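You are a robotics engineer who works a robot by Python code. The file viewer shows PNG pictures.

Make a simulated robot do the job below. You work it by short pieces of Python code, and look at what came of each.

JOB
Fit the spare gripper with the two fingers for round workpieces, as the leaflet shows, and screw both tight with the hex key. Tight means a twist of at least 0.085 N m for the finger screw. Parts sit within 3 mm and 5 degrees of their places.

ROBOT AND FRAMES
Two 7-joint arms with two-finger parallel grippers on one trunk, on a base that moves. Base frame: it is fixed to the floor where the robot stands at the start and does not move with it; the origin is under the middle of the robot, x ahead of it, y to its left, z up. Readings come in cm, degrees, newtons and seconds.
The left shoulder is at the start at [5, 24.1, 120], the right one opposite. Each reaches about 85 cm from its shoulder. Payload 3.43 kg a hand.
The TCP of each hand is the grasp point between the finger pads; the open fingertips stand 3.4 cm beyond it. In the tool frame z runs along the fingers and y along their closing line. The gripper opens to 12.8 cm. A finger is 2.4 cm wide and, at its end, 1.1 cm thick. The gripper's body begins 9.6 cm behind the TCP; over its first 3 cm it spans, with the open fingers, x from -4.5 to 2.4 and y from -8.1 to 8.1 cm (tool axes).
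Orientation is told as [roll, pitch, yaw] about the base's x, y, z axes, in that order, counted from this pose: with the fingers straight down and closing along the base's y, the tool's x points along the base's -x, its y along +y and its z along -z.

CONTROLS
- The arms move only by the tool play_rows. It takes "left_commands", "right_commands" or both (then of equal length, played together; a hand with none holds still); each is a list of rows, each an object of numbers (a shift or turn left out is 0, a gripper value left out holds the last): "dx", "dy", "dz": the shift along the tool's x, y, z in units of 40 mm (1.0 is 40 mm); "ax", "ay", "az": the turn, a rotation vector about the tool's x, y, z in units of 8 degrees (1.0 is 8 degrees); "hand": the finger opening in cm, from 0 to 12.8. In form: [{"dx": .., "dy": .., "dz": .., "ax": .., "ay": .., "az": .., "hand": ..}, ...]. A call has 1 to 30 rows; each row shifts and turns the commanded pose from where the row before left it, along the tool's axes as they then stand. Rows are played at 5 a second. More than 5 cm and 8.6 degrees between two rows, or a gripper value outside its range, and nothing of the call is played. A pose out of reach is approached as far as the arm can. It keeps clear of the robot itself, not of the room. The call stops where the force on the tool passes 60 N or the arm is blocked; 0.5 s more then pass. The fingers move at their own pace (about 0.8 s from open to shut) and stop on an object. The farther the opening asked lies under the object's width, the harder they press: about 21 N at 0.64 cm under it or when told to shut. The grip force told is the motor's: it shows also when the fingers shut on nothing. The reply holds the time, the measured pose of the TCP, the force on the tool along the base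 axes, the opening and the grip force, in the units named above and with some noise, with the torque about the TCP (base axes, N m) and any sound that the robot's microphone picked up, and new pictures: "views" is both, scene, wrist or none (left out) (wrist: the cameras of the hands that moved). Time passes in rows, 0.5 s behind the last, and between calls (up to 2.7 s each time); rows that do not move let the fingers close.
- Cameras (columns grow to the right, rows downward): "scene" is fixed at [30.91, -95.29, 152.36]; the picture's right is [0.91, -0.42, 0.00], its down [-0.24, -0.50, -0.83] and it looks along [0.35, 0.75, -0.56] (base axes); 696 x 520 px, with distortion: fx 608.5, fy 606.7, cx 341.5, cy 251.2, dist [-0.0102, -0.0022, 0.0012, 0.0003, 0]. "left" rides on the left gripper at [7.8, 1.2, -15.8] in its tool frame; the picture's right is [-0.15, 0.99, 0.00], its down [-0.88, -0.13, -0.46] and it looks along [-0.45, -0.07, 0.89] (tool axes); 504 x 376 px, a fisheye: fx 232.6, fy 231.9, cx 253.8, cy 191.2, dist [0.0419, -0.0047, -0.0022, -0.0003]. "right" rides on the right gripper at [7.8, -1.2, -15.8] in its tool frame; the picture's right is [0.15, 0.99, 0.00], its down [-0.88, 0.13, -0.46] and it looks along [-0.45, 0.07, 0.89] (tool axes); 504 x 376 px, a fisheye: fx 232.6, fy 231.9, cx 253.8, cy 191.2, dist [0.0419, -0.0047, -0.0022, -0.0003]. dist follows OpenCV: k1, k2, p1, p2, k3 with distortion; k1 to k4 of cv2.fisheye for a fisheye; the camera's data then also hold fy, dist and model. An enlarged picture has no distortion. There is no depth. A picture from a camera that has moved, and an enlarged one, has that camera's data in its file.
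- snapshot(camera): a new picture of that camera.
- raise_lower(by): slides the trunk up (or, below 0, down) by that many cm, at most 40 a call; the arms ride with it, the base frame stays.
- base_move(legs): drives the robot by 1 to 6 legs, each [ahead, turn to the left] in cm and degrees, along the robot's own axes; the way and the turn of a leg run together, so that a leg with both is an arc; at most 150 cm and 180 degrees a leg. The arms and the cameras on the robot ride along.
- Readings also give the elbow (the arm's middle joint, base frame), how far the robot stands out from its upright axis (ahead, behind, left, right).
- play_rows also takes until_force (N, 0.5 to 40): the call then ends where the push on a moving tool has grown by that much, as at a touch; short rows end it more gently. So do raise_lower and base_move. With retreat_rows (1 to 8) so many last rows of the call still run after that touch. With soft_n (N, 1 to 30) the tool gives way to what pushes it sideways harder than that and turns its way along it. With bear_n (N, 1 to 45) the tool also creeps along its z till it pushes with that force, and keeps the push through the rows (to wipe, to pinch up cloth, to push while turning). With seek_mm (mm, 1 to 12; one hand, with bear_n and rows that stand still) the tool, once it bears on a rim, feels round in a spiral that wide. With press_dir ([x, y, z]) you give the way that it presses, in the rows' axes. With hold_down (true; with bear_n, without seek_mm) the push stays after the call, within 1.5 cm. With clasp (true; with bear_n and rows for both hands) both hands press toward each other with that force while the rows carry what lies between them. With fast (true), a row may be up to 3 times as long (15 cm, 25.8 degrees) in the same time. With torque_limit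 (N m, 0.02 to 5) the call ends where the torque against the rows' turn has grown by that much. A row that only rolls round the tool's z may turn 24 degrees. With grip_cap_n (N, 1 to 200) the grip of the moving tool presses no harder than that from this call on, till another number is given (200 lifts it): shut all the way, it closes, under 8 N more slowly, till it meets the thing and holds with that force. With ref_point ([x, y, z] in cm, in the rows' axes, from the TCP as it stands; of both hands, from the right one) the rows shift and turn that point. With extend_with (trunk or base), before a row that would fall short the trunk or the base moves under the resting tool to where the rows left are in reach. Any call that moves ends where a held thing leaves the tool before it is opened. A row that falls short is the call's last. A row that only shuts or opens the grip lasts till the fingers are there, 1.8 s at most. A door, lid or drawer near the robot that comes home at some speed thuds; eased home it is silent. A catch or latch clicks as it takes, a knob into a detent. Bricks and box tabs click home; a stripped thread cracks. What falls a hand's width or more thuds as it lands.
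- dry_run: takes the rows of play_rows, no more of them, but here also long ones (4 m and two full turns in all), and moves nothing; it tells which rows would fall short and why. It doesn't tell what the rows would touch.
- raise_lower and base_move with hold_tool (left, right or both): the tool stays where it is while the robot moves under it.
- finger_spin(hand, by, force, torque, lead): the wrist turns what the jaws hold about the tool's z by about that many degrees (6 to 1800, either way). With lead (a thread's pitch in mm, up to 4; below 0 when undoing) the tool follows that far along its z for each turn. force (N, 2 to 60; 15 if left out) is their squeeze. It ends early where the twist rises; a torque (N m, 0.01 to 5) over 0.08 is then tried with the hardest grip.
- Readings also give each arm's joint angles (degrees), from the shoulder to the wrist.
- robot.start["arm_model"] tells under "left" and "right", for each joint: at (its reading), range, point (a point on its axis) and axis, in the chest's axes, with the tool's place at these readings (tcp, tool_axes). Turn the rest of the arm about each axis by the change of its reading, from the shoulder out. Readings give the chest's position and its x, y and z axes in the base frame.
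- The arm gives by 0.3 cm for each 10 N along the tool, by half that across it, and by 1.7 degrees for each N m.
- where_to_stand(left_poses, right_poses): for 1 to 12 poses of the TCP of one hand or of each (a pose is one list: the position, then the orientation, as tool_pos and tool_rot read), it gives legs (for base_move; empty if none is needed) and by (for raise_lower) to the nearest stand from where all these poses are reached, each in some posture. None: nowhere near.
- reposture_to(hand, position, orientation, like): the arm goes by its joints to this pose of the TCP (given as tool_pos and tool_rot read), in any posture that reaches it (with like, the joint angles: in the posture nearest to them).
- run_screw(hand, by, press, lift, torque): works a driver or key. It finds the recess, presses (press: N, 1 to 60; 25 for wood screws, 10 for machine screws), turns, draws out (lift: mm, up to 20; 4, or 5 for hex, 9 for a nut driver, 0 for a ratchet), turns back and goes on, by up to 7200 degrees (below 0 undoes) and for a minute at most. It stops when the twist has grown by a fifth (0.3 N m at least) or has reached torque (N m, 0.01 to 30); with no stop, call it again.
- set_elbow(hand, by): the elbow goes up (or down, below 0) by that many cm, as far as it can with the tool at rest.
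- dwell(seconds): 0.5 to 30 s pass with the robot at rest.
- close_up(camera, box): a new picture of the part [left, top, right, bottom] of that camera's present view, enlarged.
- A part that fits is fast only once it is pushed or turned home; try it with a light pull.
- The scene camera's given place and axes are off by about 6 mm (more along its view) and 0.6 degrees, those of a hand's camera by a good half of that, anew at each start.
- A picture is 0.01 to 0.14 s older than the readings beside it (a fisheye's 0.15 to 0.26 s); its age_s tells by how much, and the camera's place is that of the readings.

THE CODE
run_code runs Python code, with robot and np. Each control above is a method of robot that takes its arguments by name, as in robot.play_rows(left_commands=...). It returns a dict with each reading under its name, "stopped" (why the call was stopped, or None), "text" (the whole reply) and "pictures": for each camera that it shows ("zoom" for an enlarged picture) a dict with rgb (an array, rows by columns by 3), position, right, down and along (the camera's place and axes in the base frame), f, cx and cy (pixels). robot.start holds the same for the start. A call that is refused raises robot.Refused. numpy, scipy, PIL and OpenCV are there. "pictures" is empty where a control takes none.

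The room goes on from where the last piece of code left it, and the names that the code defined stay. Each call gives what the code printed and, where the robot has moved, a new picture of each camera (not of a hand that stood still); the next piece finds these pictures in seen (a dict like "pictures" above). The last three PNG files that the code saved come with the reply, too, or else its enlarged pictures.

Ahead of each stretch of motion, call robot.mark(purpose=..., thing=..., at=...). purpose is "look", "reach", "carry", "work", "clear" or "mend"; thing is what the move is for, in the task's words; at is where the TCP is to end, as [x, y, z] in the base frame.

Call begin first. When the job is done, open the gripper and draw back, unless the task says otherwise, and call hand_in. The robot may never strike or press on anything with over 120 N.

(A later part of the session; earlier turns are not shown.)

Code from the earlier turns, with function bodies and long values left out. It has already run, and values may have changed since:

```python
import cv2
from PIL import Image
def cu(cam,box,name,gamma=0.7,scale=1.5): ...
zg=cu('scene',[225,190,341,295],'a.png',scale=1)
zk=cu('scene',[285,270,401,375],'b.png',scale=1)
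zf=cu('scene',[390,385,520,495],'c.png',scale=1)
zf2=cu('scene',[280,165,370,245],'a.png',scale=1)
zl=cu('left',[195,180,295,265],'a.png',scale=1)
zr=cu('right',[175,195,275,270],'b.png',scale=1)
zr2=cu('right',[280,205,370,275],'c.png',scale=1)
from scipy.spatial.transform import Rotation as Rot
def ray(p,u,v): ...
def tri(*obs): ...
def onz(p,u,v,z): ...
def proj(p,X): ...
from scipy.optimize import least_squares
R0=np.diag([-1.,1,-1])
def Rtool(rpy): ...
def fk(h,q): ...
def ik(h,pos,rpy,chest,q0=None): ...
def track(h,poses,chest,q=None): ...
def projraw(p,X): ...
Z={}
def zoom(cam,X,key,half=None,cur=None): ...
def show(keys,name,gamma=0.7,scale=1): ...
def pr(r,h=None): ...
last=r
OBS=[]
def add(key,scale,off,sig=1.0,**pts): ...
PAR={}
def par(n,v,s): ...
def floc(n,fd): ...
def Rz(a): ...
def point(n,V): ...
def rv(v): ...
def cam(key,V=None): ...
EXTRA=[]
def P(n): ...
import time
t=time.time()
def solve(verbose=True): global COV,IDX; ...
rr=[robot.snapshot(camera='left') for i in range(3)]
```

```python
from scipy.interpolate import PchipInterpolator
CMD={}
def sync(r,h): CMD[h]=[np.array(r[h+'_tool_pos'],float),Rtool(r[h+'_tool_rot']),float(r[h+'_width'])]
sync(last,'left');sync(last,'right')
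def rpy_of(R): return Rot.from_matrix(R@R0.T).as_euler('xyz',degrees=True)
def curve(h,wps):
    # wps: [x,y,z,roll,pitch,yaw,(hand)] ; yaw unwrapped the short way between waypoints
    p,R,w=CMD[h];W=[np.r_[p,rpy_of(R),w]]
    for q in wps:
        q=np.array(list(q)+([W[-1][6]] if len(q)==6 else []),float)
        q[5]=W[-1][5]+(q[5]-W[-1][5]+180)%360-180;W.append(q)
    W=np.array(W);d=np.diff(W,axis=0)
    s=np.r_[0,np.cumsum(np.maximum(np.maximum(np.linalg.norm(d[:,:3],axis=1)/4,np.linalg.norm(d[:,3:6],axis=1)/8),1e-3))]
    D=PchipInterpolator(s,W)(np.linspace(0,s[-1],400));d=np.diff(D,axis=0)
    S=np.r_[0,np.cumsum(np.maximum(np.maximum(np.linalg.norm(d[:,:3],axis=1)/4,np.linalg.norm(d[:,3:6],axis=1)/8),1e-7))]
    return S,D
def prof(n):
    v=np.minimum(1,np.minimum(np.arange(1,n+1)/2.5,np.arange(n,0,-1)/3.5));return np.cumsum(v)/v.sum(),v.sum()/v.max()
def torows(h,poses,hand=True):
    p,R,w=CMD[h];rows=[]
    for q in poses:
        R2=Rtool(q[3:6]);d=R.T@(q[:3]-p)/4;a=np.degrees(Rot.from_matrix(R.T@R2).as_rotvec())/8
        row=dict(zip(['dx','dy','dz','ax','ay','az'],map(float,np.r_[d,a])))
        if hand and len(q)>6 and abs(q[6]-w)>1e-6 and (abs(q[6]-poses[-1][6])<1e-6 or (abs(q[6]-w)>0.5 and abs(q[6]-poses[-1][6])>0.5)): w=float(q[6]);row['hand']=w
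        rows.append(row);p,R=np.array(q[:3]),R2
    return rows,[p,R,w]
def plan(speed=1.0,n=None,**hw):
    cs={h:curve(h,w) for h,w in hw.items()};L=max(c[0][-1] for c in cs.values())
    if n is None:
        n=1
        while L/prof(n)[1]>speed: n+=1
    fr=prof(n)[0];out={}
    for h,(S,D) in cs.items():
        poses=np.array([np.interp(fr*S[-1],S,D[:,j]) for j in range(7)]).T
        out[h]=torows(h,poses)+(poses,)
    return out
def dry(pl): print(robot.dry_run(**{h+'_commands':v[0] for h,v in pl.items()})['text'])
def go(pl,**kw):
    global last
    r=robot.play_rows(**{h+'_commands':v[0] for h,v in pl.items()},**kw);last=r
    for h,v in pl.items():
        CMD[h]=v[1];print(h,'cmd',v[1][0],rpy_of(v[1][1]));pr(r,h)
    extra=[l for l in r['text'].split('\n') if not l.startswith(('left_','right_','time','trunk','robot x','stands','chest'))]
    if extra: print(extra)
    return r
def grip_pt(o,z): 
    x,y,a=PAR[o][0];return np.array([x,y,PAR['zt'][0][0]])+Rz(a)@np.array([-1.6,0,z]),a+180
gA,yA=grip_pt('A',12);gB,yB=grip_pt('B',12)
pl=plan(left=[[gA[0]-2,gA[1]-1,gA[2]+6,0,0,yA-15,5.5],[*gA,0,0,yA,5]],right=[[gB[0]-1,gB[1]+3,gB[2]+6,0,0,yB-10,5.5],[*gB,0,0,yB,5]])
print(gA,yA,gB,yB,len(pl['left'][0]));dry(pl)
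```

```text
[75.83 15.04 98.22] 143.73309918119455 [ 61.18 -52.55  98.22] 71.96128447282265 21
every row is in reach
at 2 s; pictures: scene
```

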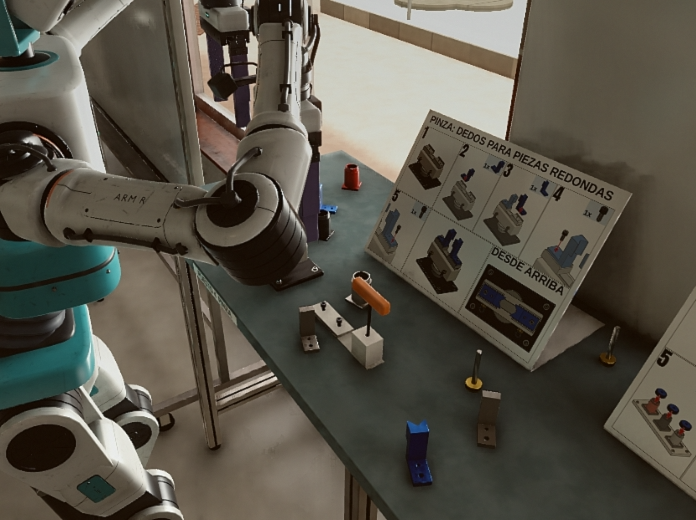

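```python
print(pl['right'][2][::2]);print(pl['left'][2][::2])
robot.mark(purpose='reach',thing='the two fingers for round workpieces',at=[float(v) for v in gA])
r=go(pl)
```

```text
[[ 55.52 -24.46 112.46  -0.    -0.1    1.5   12.56]
 [ 56.01 -27.84 112.31  -0.    -0.08   8.72  11.49]
 [ 56.56 -31.5  111.92  -0.    -0.06  16.73  10.35]
 [ 57.14 -35.06 111.25  -0.    -0.04  24.75   9.27]
 [ 57.74 -38.49 110.3   -0.    -0.03  32.76   8.26]
 [ 58.37 -41.78 109.05  -0.    -0.02  40.78   7.34]
 [ 59.03 -44.89 107.49  -0.    -0.01  48.79   6.53]
 [ 59.72 -47.8  105.6   -0.    -0.    56.81   5.85]
 [ 60.43 -50.42 103.16   0.     0.    64.65   5.34]
 [ 60.95 -51.96  99.81   0.     0.    69.8    5.08]
 [ 61.18 -52.55  98.22   0.     0.    71.96   5.  ]]
[[ 55.79   4.22 118.73   0.     0.1    3.04  12.58]
 [ 57.86   5.41 118.46   0.     0.08  16.72  11.56]
 [ 60.12   6.69 117.73   0.     0.06  31.92  10.51]
 [ 62.35   7.93 116.59   0.     0.04  47.11   9.55]
 [ 64.54   9.13 115.04   0.     0.03  62.31   8.65]
 [ 66.7   10.3  113.12   0.     0.02  77.51   7.83]
 [ 68.84  11.44 110.85   0.     0.01  92.71   7.07]
 [ 70.96  12.55 108.26   0.     0.   107.91   6.37]
 [ 73.05  13.64 105.36   0.     0.   123.11   5.72]
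 [ 74.97  14.62 101.2    0.     0.   137.22   5.2 ]
 [ 75.83  15.04  98.22   0.     0.   143.73   5.  ]]
left cmd [75.83 15.04 98.22] [  0.     0.   143.73]
left pos [76.08, 14.99, 98.31] rot [-0.2, -0.2, 143.6] F [0.5, -0.4, -0.3] T [0.01, 0.02, 0.01] w 4.98 g 0.0 q [105.7, 19.3, -116.2, 65.7, -67.7, 78.0, 4.4] el [52.48, 32.48, 127.22]
t 6.6 stopped None chest [18.37, -0.11, 120.15] [18.4, -0.09, -0.1]
right cmd [ 61.18 -52.55  98.22] [ 0.    0.   71.96]
right pos [61.14, -52.54, 98.24] rot [0.1, -0.2, 72.0] F [0.1, -0.2, -0.2] T [0.02, -0.02, 0.01] w 5.0 g 0.2 q [86.5, 78.8, -82.7, 85.7, 89.1, -93.9, -65.1] el [31.13, -54.03, 119.94]
t 6.6 stopped None chest [18.37, -0.11, 120.15] [18.4, -0.09, -0.1]
["left joints allow a turn about the tool's z of: [170.0, -180.0]", "right joints allow a turn about the tool's z of: [230.0, -100.0]"]
at 7 s; pictures: scene, right, left
```

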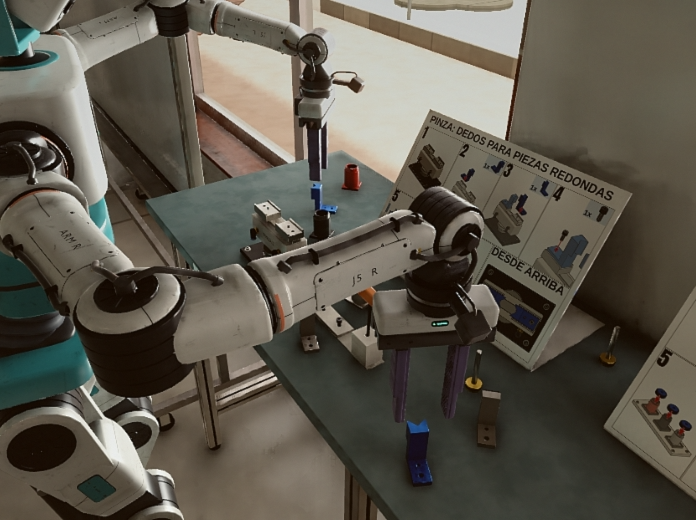

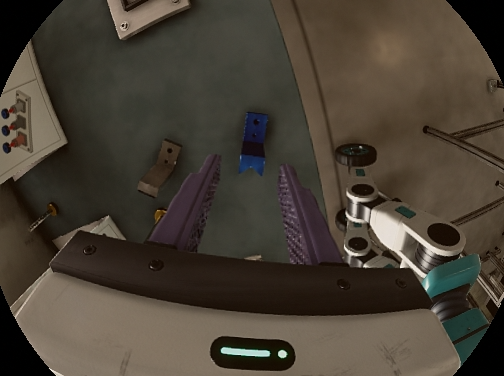

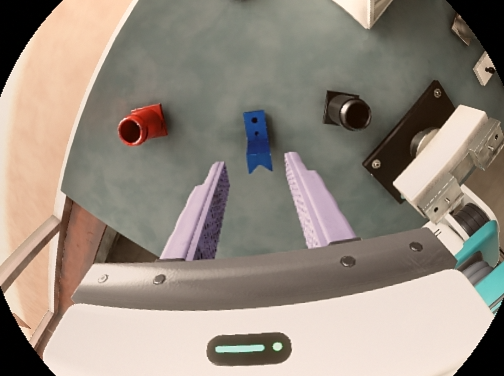

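```python
ST={'l2':last,'r2':last}
zoom('left',(P('A_big')+P('A_vp')/2+P('A_vm')/2)/2,'l2_A',half=46);zoom('right',(P('B_big')+P('B_vp')/2+P('B_vm')/2)/2,'r2_B',half=46)
zoom('left',[62,2,93],'l2_jaw',half=60)
zoom('scene',[76,15,93],'s2_A');zoom('scene',[61,-53,93],'s2_B')
show('l2_A','a.png',scale=2);show('r2_B','b.png',scale=2);show(['s2_A','s2_B'],'c.png');show('l2_jaw','d.png',scale=2);
import os;os.rename('d.png','d.tmp')
```

```text
at 7 s; pictures: a.png, b.png, c.png
```

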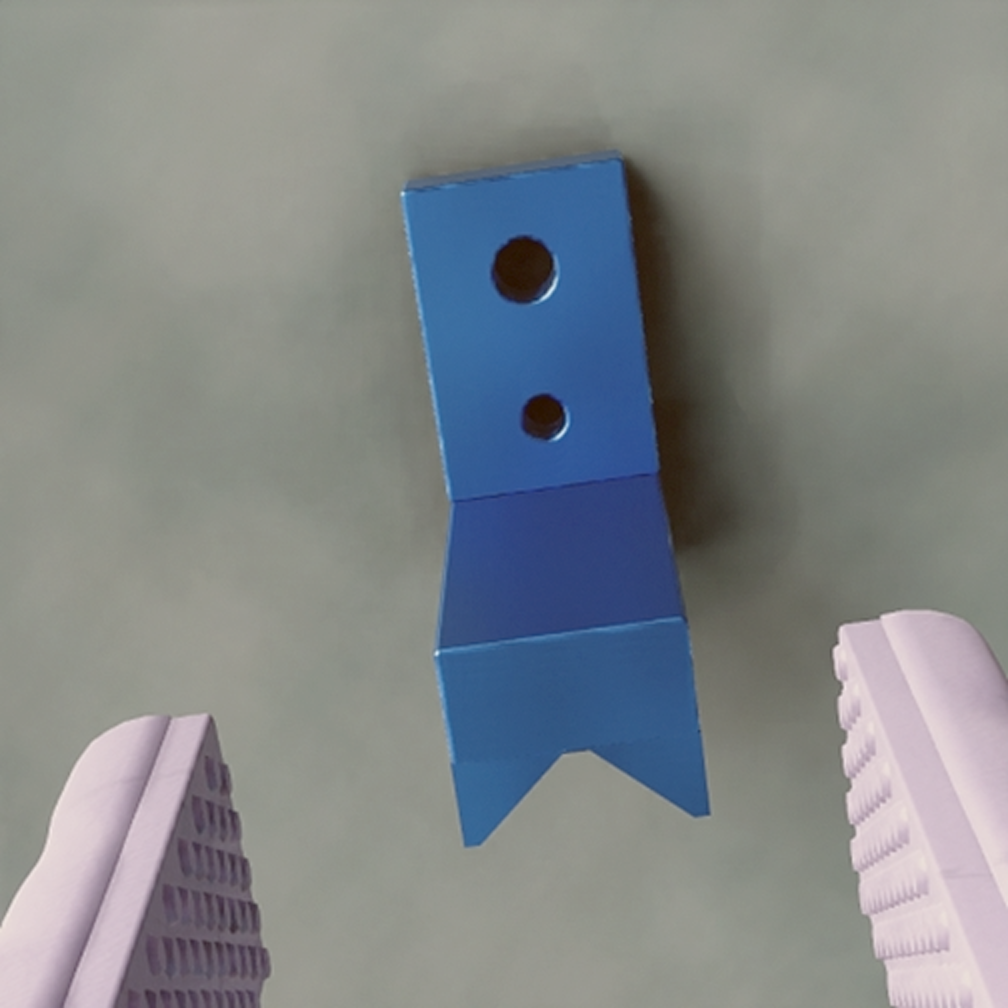

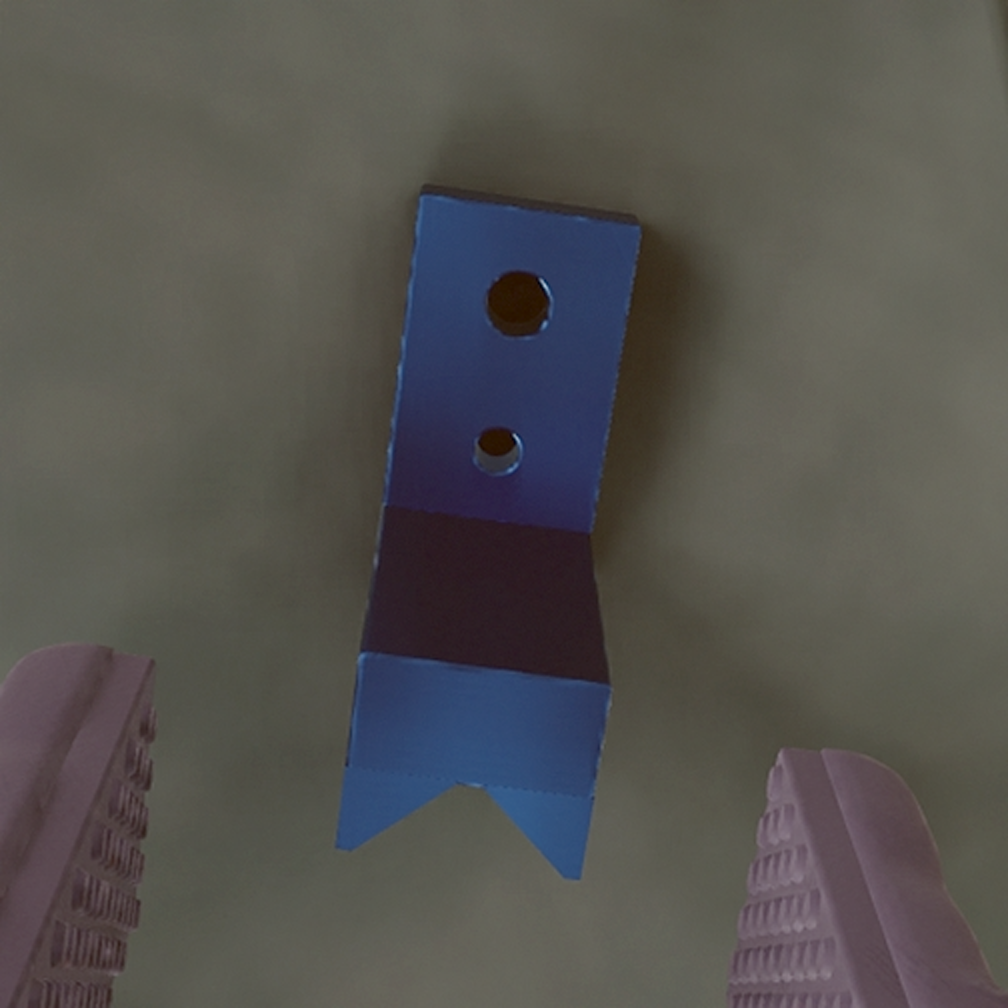

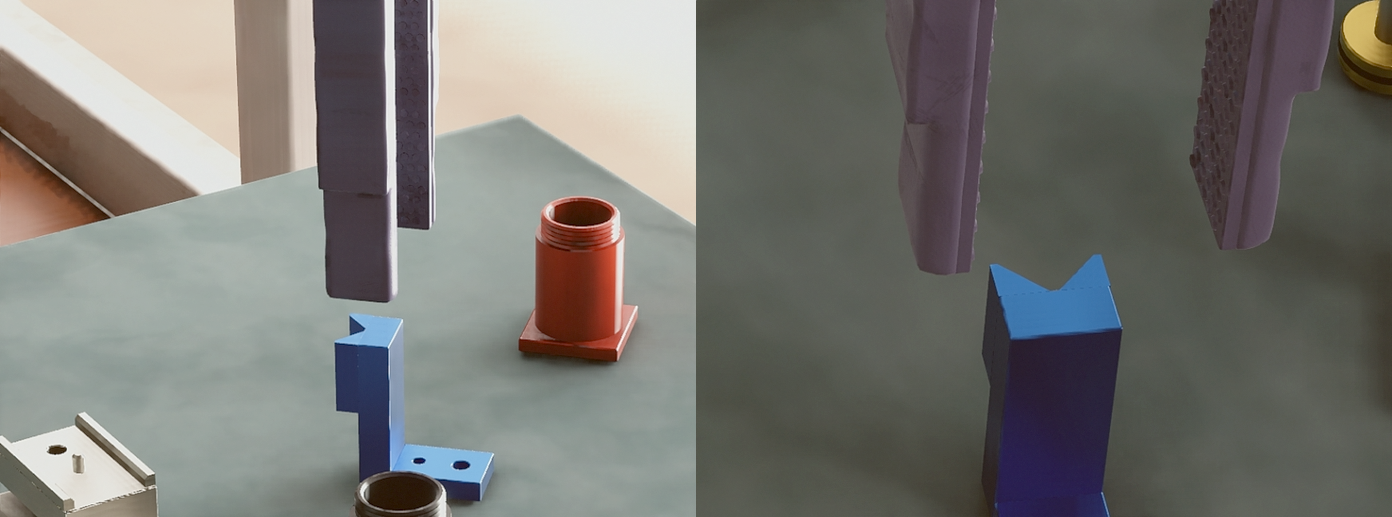

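```python
def toolpose(st,V=None):
    V=V or {k:v[0] for k,v in PAR.items()}
    h='left' if st[0]=='l' else 'right';r=ST[st]
    if ('R',st) not in ST: ST[('R',st)]=Rtool(r[h+'_tool_rot'])
    p=np.array(r[h+'_tool_pos'],float);R=ST[('R',st)]
    if 'n_'+st in V: p=p+V['n_'+st][:3];R=rv(V['n_'+st][3:])@R
    return p,R,r[h+'_width']
_point=point
def point(n,V):
    o,m=n.split('_')
    if o=='T':
        p,R,w=toolpose(m[:-1],V);t=V['tip'];s=1 if m[-1]=='p' else -1
        return p+R@np.array([t[0],s*(w/2+t[1]),t[2]])
    return _point(n,V)
par('tip',[1.2,0.1,3.4],np.array([.08,.2,.06]))
add('l2_A',2,0,A_big=(524,270),A_small=(545,417),A_ep=(402,191),A_em=(624,158),A_bp=(451,501),A_bm=(659,472),A_tp=(435,652),A_tm=(688,616),A_vp=(464,847),A_vm=(711,814),T_l2m=(210,713),T_l2p=(839,624))
add('r2_B',2,0,B_big=(519,304),B_small=(497,451),B_ep=(420,194),B_em=(642,226),B_bp=(384,505),B_bm=(593,533),B_tp=(360,652),B_tm=(611,685),B_vp=(335,849),B_vm=(581,880),T_r2m=(155,659),T_r2p=(779,748))
add('s2_B',1,696,sig=1.5,T_r2p=(970,272),T_r2m=(1222,249))
solve(['c_scene','c_left','c_right','zt','fd','A','B','J','tip','n_l2','n_r2','P_s1','P_s2'])
def overlay(key,names,fn,scale=2,gamma=0.8,pts=()):
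    im=(255*(Z[key]['rgb']/255.)**gamma).astype(np.uint8);im=cv2.resize(im,None,fx=scale,fy=scale,interpolation=cv2.INTER_CUBIC);c=cam(key)
    for n in list(names)+list(pts):
        u=(proj(c,P(n) if isinstance(n,str) else n)+.5)*scale-.5
        if isinstance(n,str): print(n,u.round(1))
        cv2.circle(im,(int(round(u[0])),int(round(u[1]))),2,(255,0,0),-1)
    Image.fromarray(im).save(fn)
overlay('l2_jaw',['J_hL','J_pL','J_hR','J_pR'],'a.png')
```

```text
c_scene [-0.7   0.27 -0.28  0.77 -0.11 -0.37] +- [0.15 0.12 0.2  0.05 0.08 0.07]
c_left [-0.38 -0.05  0.44 -0.06  0.16 -0.  ] +- [0.04 0.07 0.1  0.09 0.09 0.08]
c_right [ 0.49 -0.15  0.49  0.14 -0.14  0.08] +- [0.03 0.06 0.1  0.1  0.08 0.08]
zt [86.08] +- [0.1]
fd [ 1.19  0.71 -0.8   2.59  1.61 -1.99 -2.81  5.92] +- [0.   0.03 0.01 0.01 0.02 0.03 0.02 0.03]
A [ 76.97  14.02 -36.35] +- [0.06 0.06 0.2 ]
B [  60.56  -53.73 -107.92] +- [0.06 0.08 0.16]
J [60.7  -1.89 96.28 97.97  5.6   4.01  0.53] +- [0.04 0.04 0.09 0.14 0.02 0.02 0.03]
P_s1 [ 62.17 -19.32  88.21] +- [0.05 0.05 0.1 ]
P_s2 [ 62.87 -24.27  88.23] +- [0.05 0.05 0.1 ]
tip [1.18 0.09 3.37] +- [0.05 0.01 0.06]
n_l2 [-0.02 -0.04 -0.05  0.03 -0.02 -0.01] +- [0.06 0.06 0.06 0.06 0.06 0.06]
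n_r2 [ 0.05  0.01  0.03  0.03  0.02 -0.  ] +- [0.06 0.06 0.06 0.06 0.06 0.06]
rms 0.6878759519167513 it 9
  big ('l2_A', 'A_ep') [-2.6   0.34]
  big ('l2_A', 'A_em') [-2.99  0.08]
  big ('l2_A', 'A_tm') [-2.68 -0.14]
  big ('l2_A', 'A_vm') [-2.65  0.06]
J_hL [496.9 726.7]
J_pL [604.3 684.7]
J_hR [1187.7  245.7]
J_pR [1114.2  335.5]
at 7 s; pictures: a.png
```

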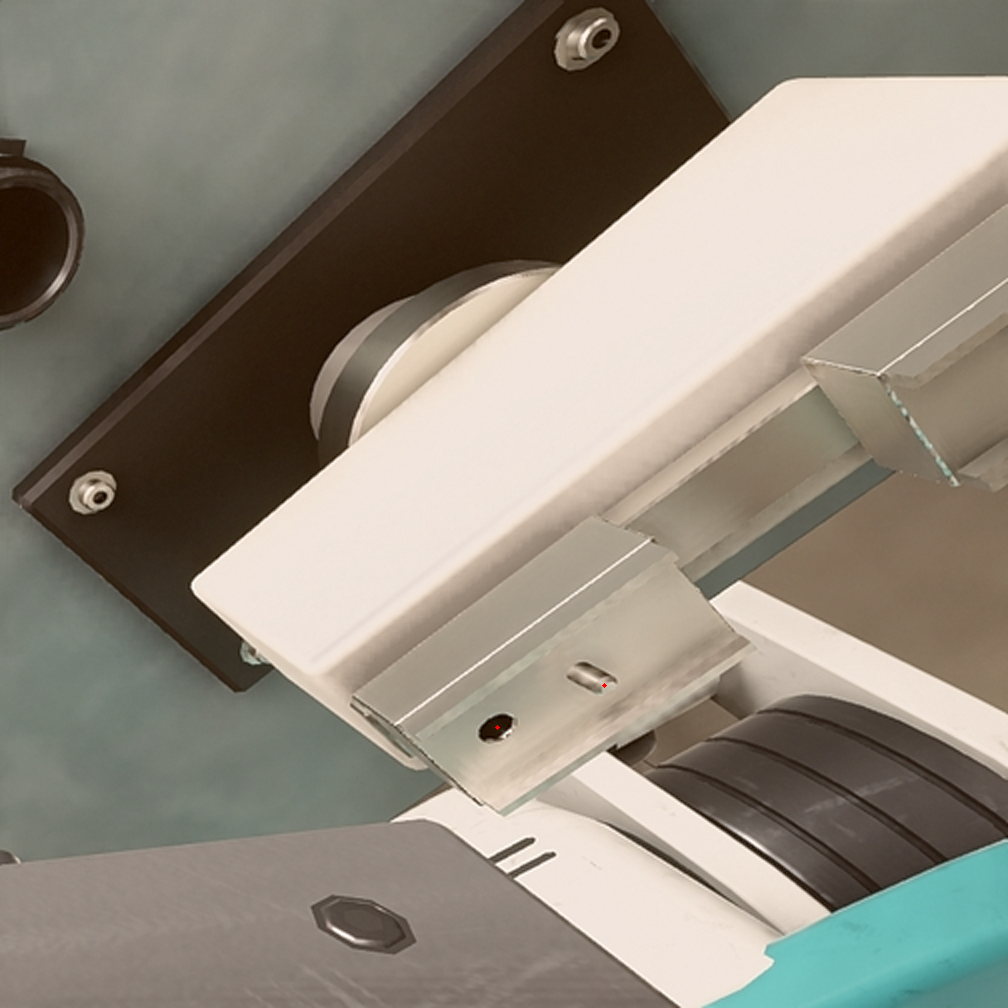

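```python
add('l2_jaw',2,0,J_hL=(498,727),J_pL=(607,686))
solve(['c_scene','c_left','c_right','zt','fd','A','B','J','tip','n_l2','n_r2','P_s1','P_s2'])
for k,n,u,v,s in OBS:
    if k in('l2_A','r2_B','s2_B'): print(k,n,proj(cam(k),P(n))-(u,v))
print(grip_pt('A',5.2),toolpose('l2')[0],rpy_of(toolpose('l2')[1]));print(grip_pt('B',5.2),toolpose('r2')[0],rpy_of(toolpose('r2')[1]))
```

```text
c_scene [-0.68  0.27 -0.25  0.76 -0.12 -0.37] +- [0.15 0.12 0.2  0.05 0.08 0.07]
c_left [-0.37 -0.05  0.46 -0.06  0.13 -0.02] +- [0.04 0.06 0.1  0.08 0.08 0.07]
c_right [ 0.49 -0.15  0.49  0.14 -0.13  0.07] +- [0.03 0.06 0.1  0.1  0.08 0.08]
zt [86.09] +- [0.1]
fd [ 1.19  0.71 -0.8   2.59  1.6  -1.98 -2.81  5.92] +- [0.   0.03 0.01 0.01 0.02 0.03 0.02 0.03]
A [ 76.94  13.99 -36.4 ] +- [0.06 0.06 0.17]
B [  60.55  -53.72 -107.92] +- [0.06 0.07 0.16]
J [60.69 -1.9  96.27 97.97  5.6   4.    0.54] +- [0.04 0.04 0.09 0.14 0.02 0.02 0.02]
P_s1 [ 62.16 -19.33  88.22] +- [0.05 0.05 0.1 ]
P_s2 [ 62.86 -24.28  88.23] +- [0.05 0.05 0.1 ]
tip [1.18 0.09 3.37] +- [0.05 0.01 0.06]
n_l2 [-0.01 -0.03 -0.04  0.04 -0.02  0.01] +- [0.06 0.06 0.05 0.06 0.06 0.05]
n_r2 [ 0.05  0.02  0.03  0.03  0.02 -0.  ] +- [0.06 0.06 0.06 0.06 0.06 0.06]
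rms 0.5428354322441588 it 2
l2_A A_big [ 0.28 -0.22]
l2_A A_small [-0.12 -0.01]
l2_A A_ep [-0.28  0.23]
l2_A A_em [-0.77  0.09]
l2_A A_bp [-0.29  0.65]
l2_A A_bm [0.03 0.41]
l2_A A_tp [ 0.3  -0.76]
l2_A A_tm [-0.23 -0.02]
l2_A A_vp [ 1.96 -0.43]
l2_A A_vm [-0.42  0.17]
l2_A T_l2m [ 0.16 -0.67]
l2_A T_l2p [-0.82  0.64]
r2_B B_big [-0.19 -0.01]
r2_B B_small [ 0.31 -0.29]
r2_B B_ep [ 0.88 -0.25]
r2_B B_em [-0.11  0.16]
r2_B B_bp [-0.31  0.47]
r2_B B_bm [-0.92  1.07]
r2_B B_tp [ 0.48 -0.52]
r2_B B_tm [0.44 0.1 ]
r2_B B_vp [ 0.96 -0.46]
r2_B B_vm [-1.38 -0.14]
r2_B T_r2m [-0.94  0.8 ]
r2_B T_r2p [ 1.12 -0.47]
s2_B T_r2p [0.16 0.31]
s2_B T_r2m [-1.59  0.78]
(array([75.65, 14.94, 91.29]), np.float64(143.59750929017346)) [76.07 14.96 98.27] [ -0.24  -0.2  143.61]
(array([ 61.04, -52.2 ,  91.29]), np.float64(72.0849059610935)) [ 61.19 -52.52  98.27] [ 0.13 -0.22 72.  ]
at 7 s; pictures: none, as the robot has not moved
```

```python
for h,st in (('left','l2'),('right','r2')):
    p,R,w=toolpose(st);CMD[h]=[p,R,5.0]
def addrows(pl,h,rows):
    for k in pl:
        pl[k][0].extend([dict(r) for r in rows] if (h=='both' or k==h) else [{} for r in rows])
        if h=='both' or k==h:
            for r in rows:
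                if 'hand' in r: pl[k][1][2]=r['hand']
gA,yA=grip_pt('A',5.2);gB,yB=grip_pt('B',5.2)
pl=plan(speed=0.5,left=[[*(gA+[0,0,4.3]),0,0,yA],[*gA,0,0,yA]],right=[[*(gB+[0,0,4.3]),0,0,yB],[*gB,0,0,yB]])
addrows(pl,'both',[{'hand':0},{}])
robot.mark(purpose='reach',thing='the two fingers for round workpieces',at=[float(v) for v in gA])
r=go(pl)
ST['l3']=ST['r3']=last
zoom('left',P('A_small')+[0,0,1],'l3_A',half=50);zoom('right',P('B_small')+[0,0,1],'r3_B',half=50)
zoom('scene',[76,15,90],'s3_A');zoom('scene',[61,-53,89],'s3_B')
show('l3_A','a.png',scale=2);show('r3_B','b.png',scale=2);show(['s3_A','s3_B'],'c.png')
```

```text
left cmd [75.65 14.94 91.29] [  0.    0.  143.6]
left pos [75.66, 14.92, 91.21] rot [0.1, 0.5, 143.7] F [-0.3, -0.4, 0.5] T [0.02, 0.0, -0.01] w 2.41 g 21.0 q [99.4, 19.6, -118.0, 66.9, -71.2, 70.7, 5.7] el [52.96, 32.76, 124.04]
t 9.3 stopped None chest [18.38, -0.12, 120.12] [18.4, -0.09, -0.1]
right cmd [ 61.04 -52.2   91.29] [ 0.    0.   72.08]
right pos [61.0, -52.13, 91.09] rot [-0.2, 0.1, 72.4] F [-0.9, 0.1, -0.1] T [-0.02, 0.01, 0.0] w 2.4 g 20.8 q [82.6, 78.6, -90.7, 86.1, 88.9, -81.8, -64.8] el [31.32, -54.34, 118.86]
t 9.3 stopped None chest [18.38, -0.12, 120.12] [18.4, -0.09, -0.1]
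["left joints allow a turn about the tool's z of: [180.0, -170.0]", "right joints allow a turn about the tool's z of: [230.0, -100.0]"]
at 9 s; pictures: scene, right, left, a.png, b.png, c.png
```

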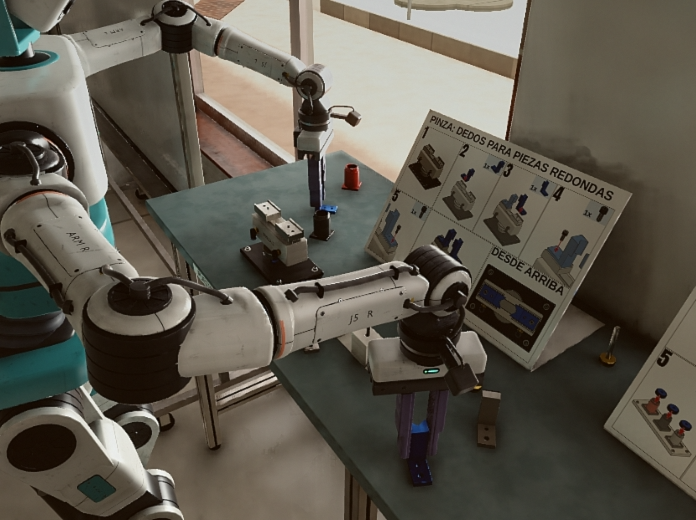

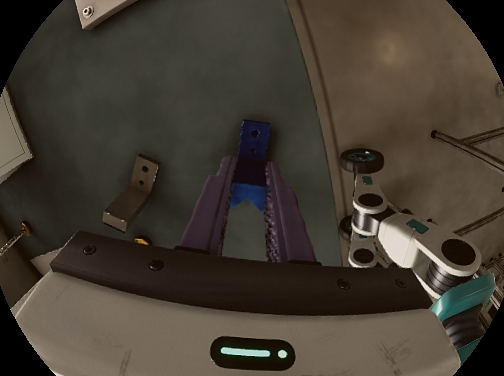

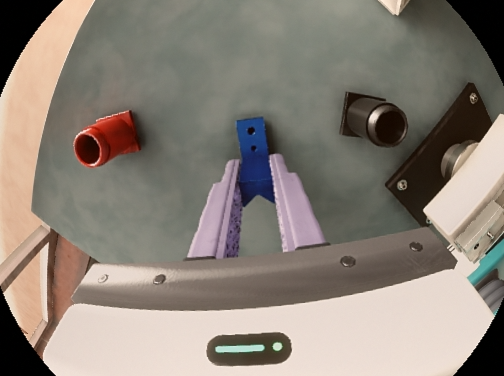

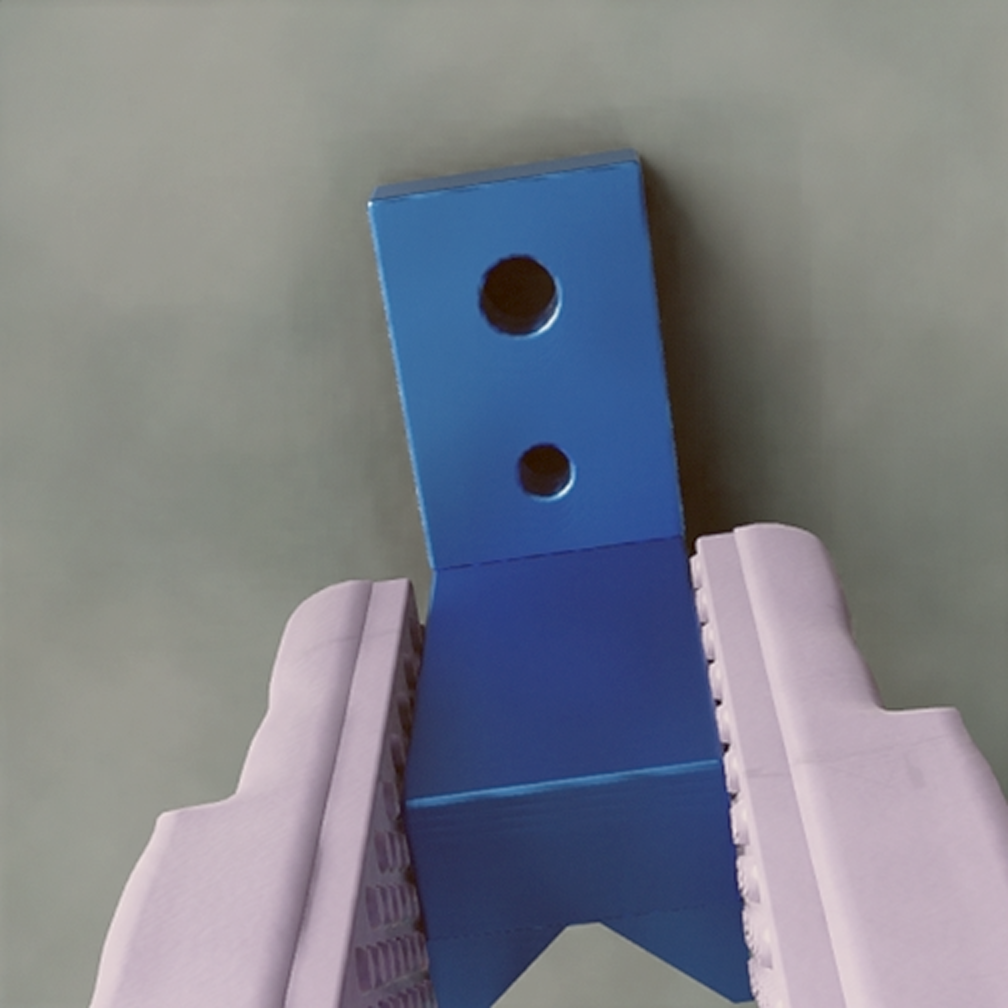

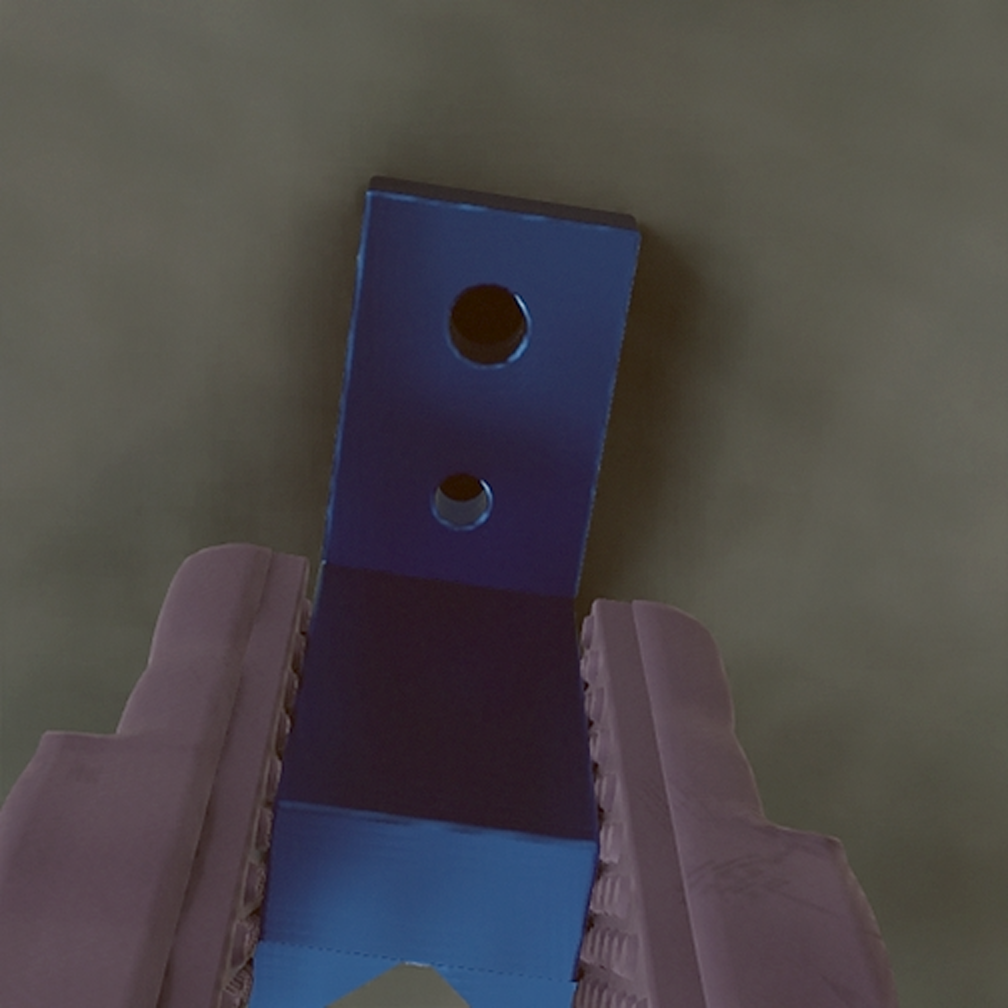

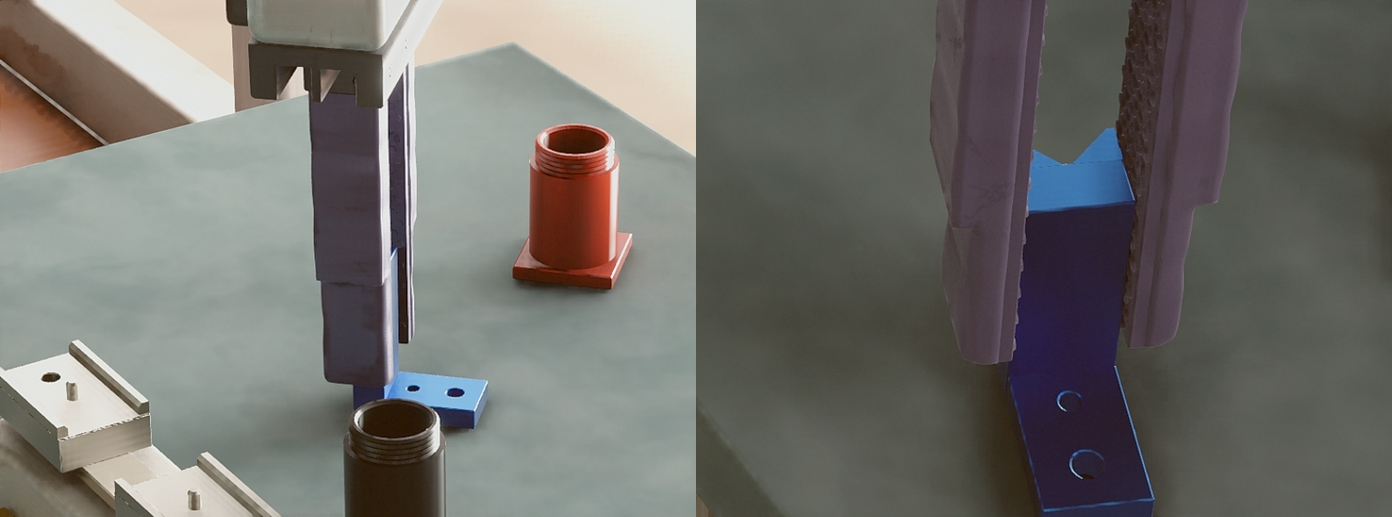

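```python
par('C',PAR['A'][0],5);par('D',PAR['B'][0],5)
add('l3_A',2,0,C_big=(519,295),C_small=(546,471),C_ep=(368,201),C_em=(642,160),C_bp=(432,571),C_bm=(686,535),T_l3m=(411,578),T_l3p=(696,536))
add('r3_B',2,0,D_big=(489,326),D_small=(461,501),D_ep=(366,191),D_em=(641,231),D_bp=(322,561),D_bm=(580,597),T_r3m=(308,557),T_r3p=(593,599))
add('s3_A',1,0,C_big=(455,392),C_small=(413,388),C_ep=(488,380),C_em=(475,409),C_e0m=(474,428))
add('s3_B',1,696,D_big=(1087,464),D_small=(1069,402),D_em=(1042,510),D_ep=(1154,499),T_r3p=(1012,361),T_r3m=(1129,347))
solve(['c_scene','c_left','c_right','zt','fd','A','B','C','D','J','tip','n_l3','n_r3','P_s1','P_s2'])
def inhand(o,st):
    p,R,_=toolpose(st);x,y,a=PAR[o][0]
    return R.T@(np.array([x,y,PAR['zt'][0][0]])-p),R.T@Rz(a)
HA=inhand('C','l3');HB=inhand('D','r3');print(HA[0],rpy_of(HA[1]),HB[0],rpy_of(HB[1]))
def seat(H,side,up):
    x,y,z,a,uh,upn,hp=PAR['J'][0];a=a if side=='L' else a+180
    R=Rz(a)@H[1].T;p=np.array([x,y,z+up])+Rz(a)@np.array([upn,0,0])-R@H[0]
    return np.r_[p,rpy_of(R)]
p,R,w=toolpose('l3');CMD['left']=[p,R,0];print(p,rpy_of(R))
tA=seat(HA,'L',1.3);print(tA)
pl=plan(left=[[*(p+[0,0,3]),*rpy_of(R)],[73.5,13.5,102.5,0,0,175],[63,3,106,0,0,260],tA])
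print(pl['left'][2]);dry(pl)
```

```text
c_scene [-0.76  0.29 -0.18  0.75 -0.06 -0.33] +- [0.14 0.11 0.16 0.05 0.07 0.07]
c_left [-0.35 -0.06  0.55 -0.08  0.09  0.03] +- [0.03 0.06 0.09 0.08 0.08 0.07]
c_right [ 0.5  -0.14  0.58  0.12 -0.17  0.14] +- [0.03 0.06 0.08 0.09 0.07 0.07]
zt [86.06] +- [0.08]
fd [ 1.19  0.72 -0.8   2.59  1.6  -1.98 -2.8   5.92] +- [0.   0.02 0.01 0.01 0.01 0.03 0.01 0.03]
A [ 76.98  13.93 -36.47] +- [0.05 0.05 0.17]
B [  60.53  -53.71 -107.98] +- [0.05 0.06 0.15]
J [60.73 -1.92 96.23 97.89  5.6   4.    0.54] +- [0.04 0.04 0.08 0.13 0.02 0.02 0.02]
P_s1 [ 62.18 -19.34  88.19] +- [0.04 0.04 0.09]
P_s2 [ 62.87 -24.29  88.21] +- [0.04 0.04 0.08]
tip [1.2  0.08 3.36] +- [0.04 0.01 0.06]
C [ 76.99  13.94 -36.45] +- [0.05 0.05 0.25]
D [  60.53  -53.7  -107.55] +- [0.05 0.06 0.24]
n_l3 [-0.06  0.06 -0.05  0.03  0.08  0.02] +- [0.05 0.05 0.06 0.05 0.05 0.06]
n_r3 [ 0.06 -0.    0.01  0.11 -0.02 -0.  ] +- [0.05 0.05 0.05 0.05 0.05 0.06]
rms 0.5732236740352782 it 5
[1.69 0.01 5.11] [  -0.12    0.42 -179.84] [1.65 0.05 5.05] [  0.18  -0.01 179.95]
[75.6  14.98 91.16] [  0.12   0.42 143.72]
[ 60.4    0.33 102.63   0.12   0.42 -81.94]
[[ 75.6   14.98  92.75   0.12   0.42 143.72   0.  ]
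 [ 75.52  14.93  95.93   0.12   0.39 145.09   0.  ]
 [ 75.04  14.6   98.85   0.07   0.25 152.9    0.  ]
 [ 74.52  14.25 100.58   0.04   0.13 160.87   0.  ]
 [ 73.97  13.85 101.83   0.01   0.03 168.83   0.  ]
 [ 73.35  13.38 102.64   0.     0.   176.8    0.  ]
 [ 72.61  12.76 103.24   0.     0.   184.76   0.  ]
 [ 71.79  12.01 103.79   0.     0.   192.73   0.  ]
 [ 70.89  11.14 104.27   0.     0.   200.69   0.  ]
 [ 69.93  10.18 104.7    0.     0.   208.66   0.  ]
 [ 68.92   9.15 105.07   0.     0.   216.62   0.  ]
 [ 67.86   8.05 105.38   0.     0.   224.59   0.  ]
 [ 66.78   6.92 105.62   0.     0.   232.55   0.  ]
 [ 65.68   5.77 105.81   0.     0.   240.52   0.  ]
 [ 64.58   4.62 105.93   0.     0.   248.48   0.  ]
 [ 63.48   3.49 105.99   0.     0.   256.44   0.  ]
 [ 62.39   2.38 105.68   0.01   0.04 264.41   0.  ]
 [ 61.41   1.37 104.31   0.06   0.21 271.23   0.  ]
 [ 60.74   0.68 103.17   0.1    0.36 275.78   0.  ]
 [ 60.4    0.33 102.63   0.12   0.42 278.06   0.  ]]
every row is in reach
at 9 s; pictures: scene
```

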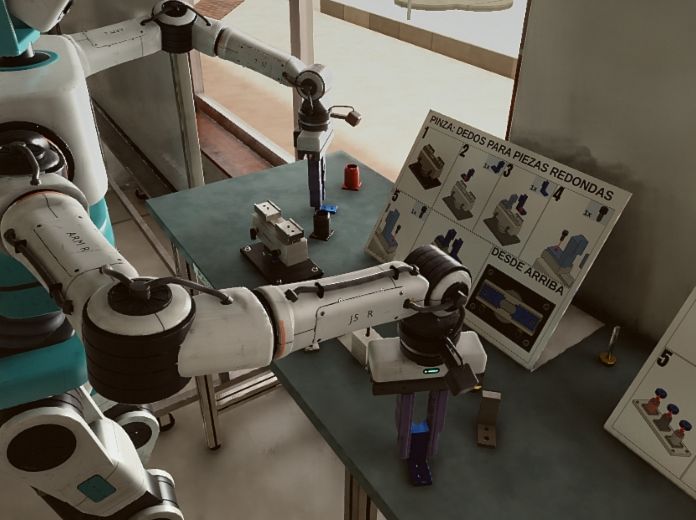

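```python
robot.mark(purpose='carry',thing='first finger for round workpieces',at=[float(v) for v in seat(HA,'L',0)[:3]])
r=go(pl);ST['l4']=last
zoom('left',P('J_pL')+[0,0.5,1],'l4_A',half=50);zoom('scene',P('J_pL')+[0,-2,1],'s4_A')
show('l4_A','a.png',scale=2);show('s4_A','b.png',scale=2)
```

```text
left cmd [ 60.4    0.33 102.63] [  0.12   0.42 -81.94]
left pos [60.28, 0.24, 102.82] rot [0.2, 0.4, -82.0] F [0.2, 0.3, -0.1] T [0.0, -0.01, 0.02] w 2.41 g 21.0 q [131.7, 2.3, -128.1, 94.1, -44.1, 61.1, 162.6] el [47.45, 24.08, 139.86]
t 13.8 stopped None chest [18.39, -0.12, 120.12] [18.4, -0.09, -0.1]
["left joints allow a turn about the tool's z of: [350.0, -30.0]"]
at 14 s; pictures: scene, left, a.png, b.png
```

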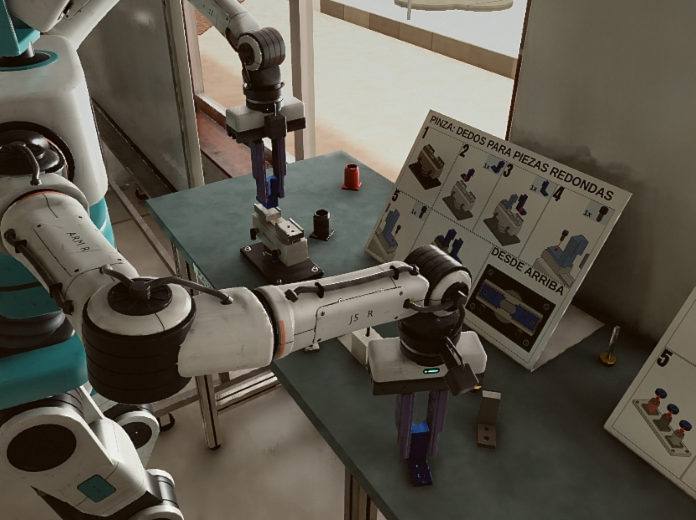

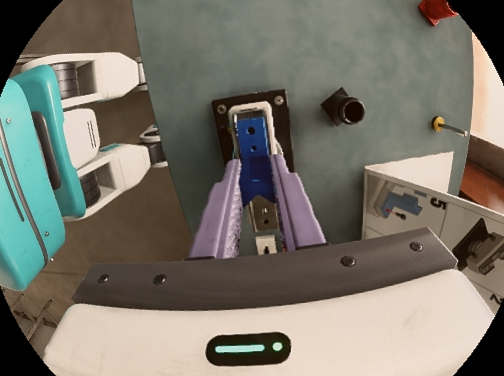

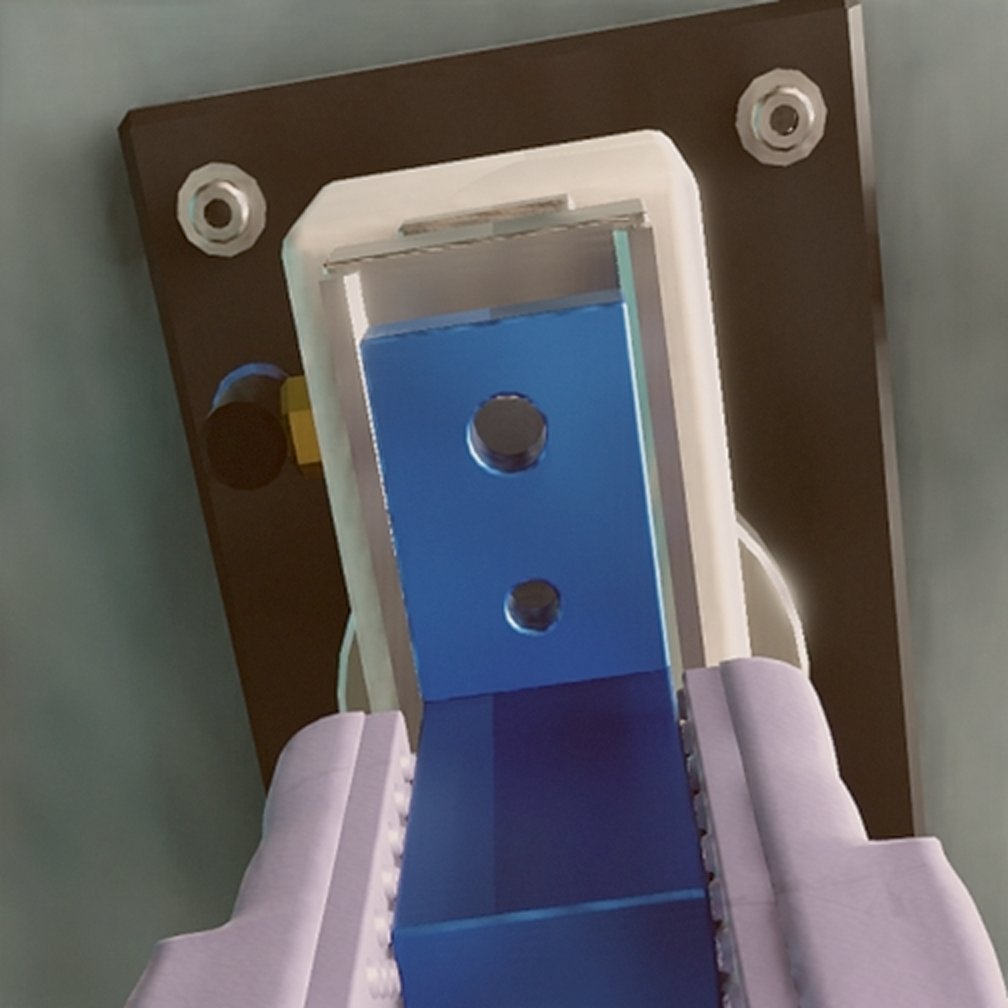

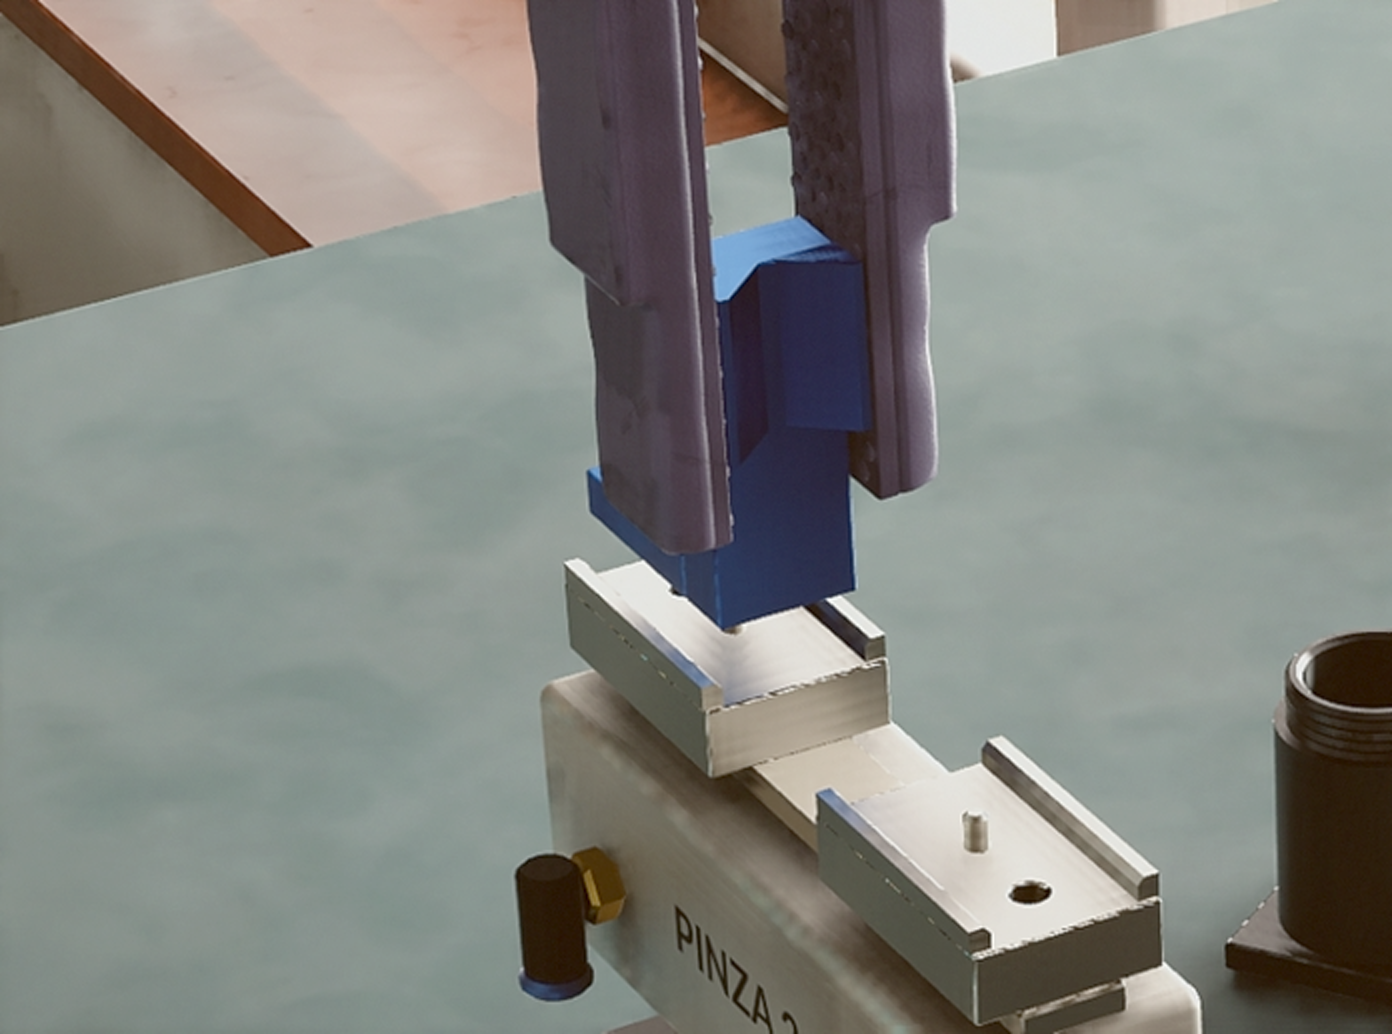

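```python
zoom('left',P('J_pR')+[0,1,0],'l4_J',half=40)
par('E',[60.2,2,97.6,0,0,98],5)
add('l4_A',2,0,E_big=(508,434),E_small=(533,606),E_ep=(360,340),E_em=(627,301),E_bp=(422,702),E_bm=(671,667),P_bfl=(217,212),P_bbl=(784,118))
add('l2_jaw',2,0,P_bbl=(100,496))
add('s4_A',2,0,E_i0p=(720,629),E_i0m=(858,589),E_e0p=(590,512),E_ep=(587,471),E_tm=(803,215),J_hR=(1030,892),J_pR=(975,815))
overlay('l4_J',['J_hR','J_pR'],'a.png')
```

```text
J_hR [559.5 715.1]
J_pR [541.8 602.5]
at 14 s; pictures: a.png
```

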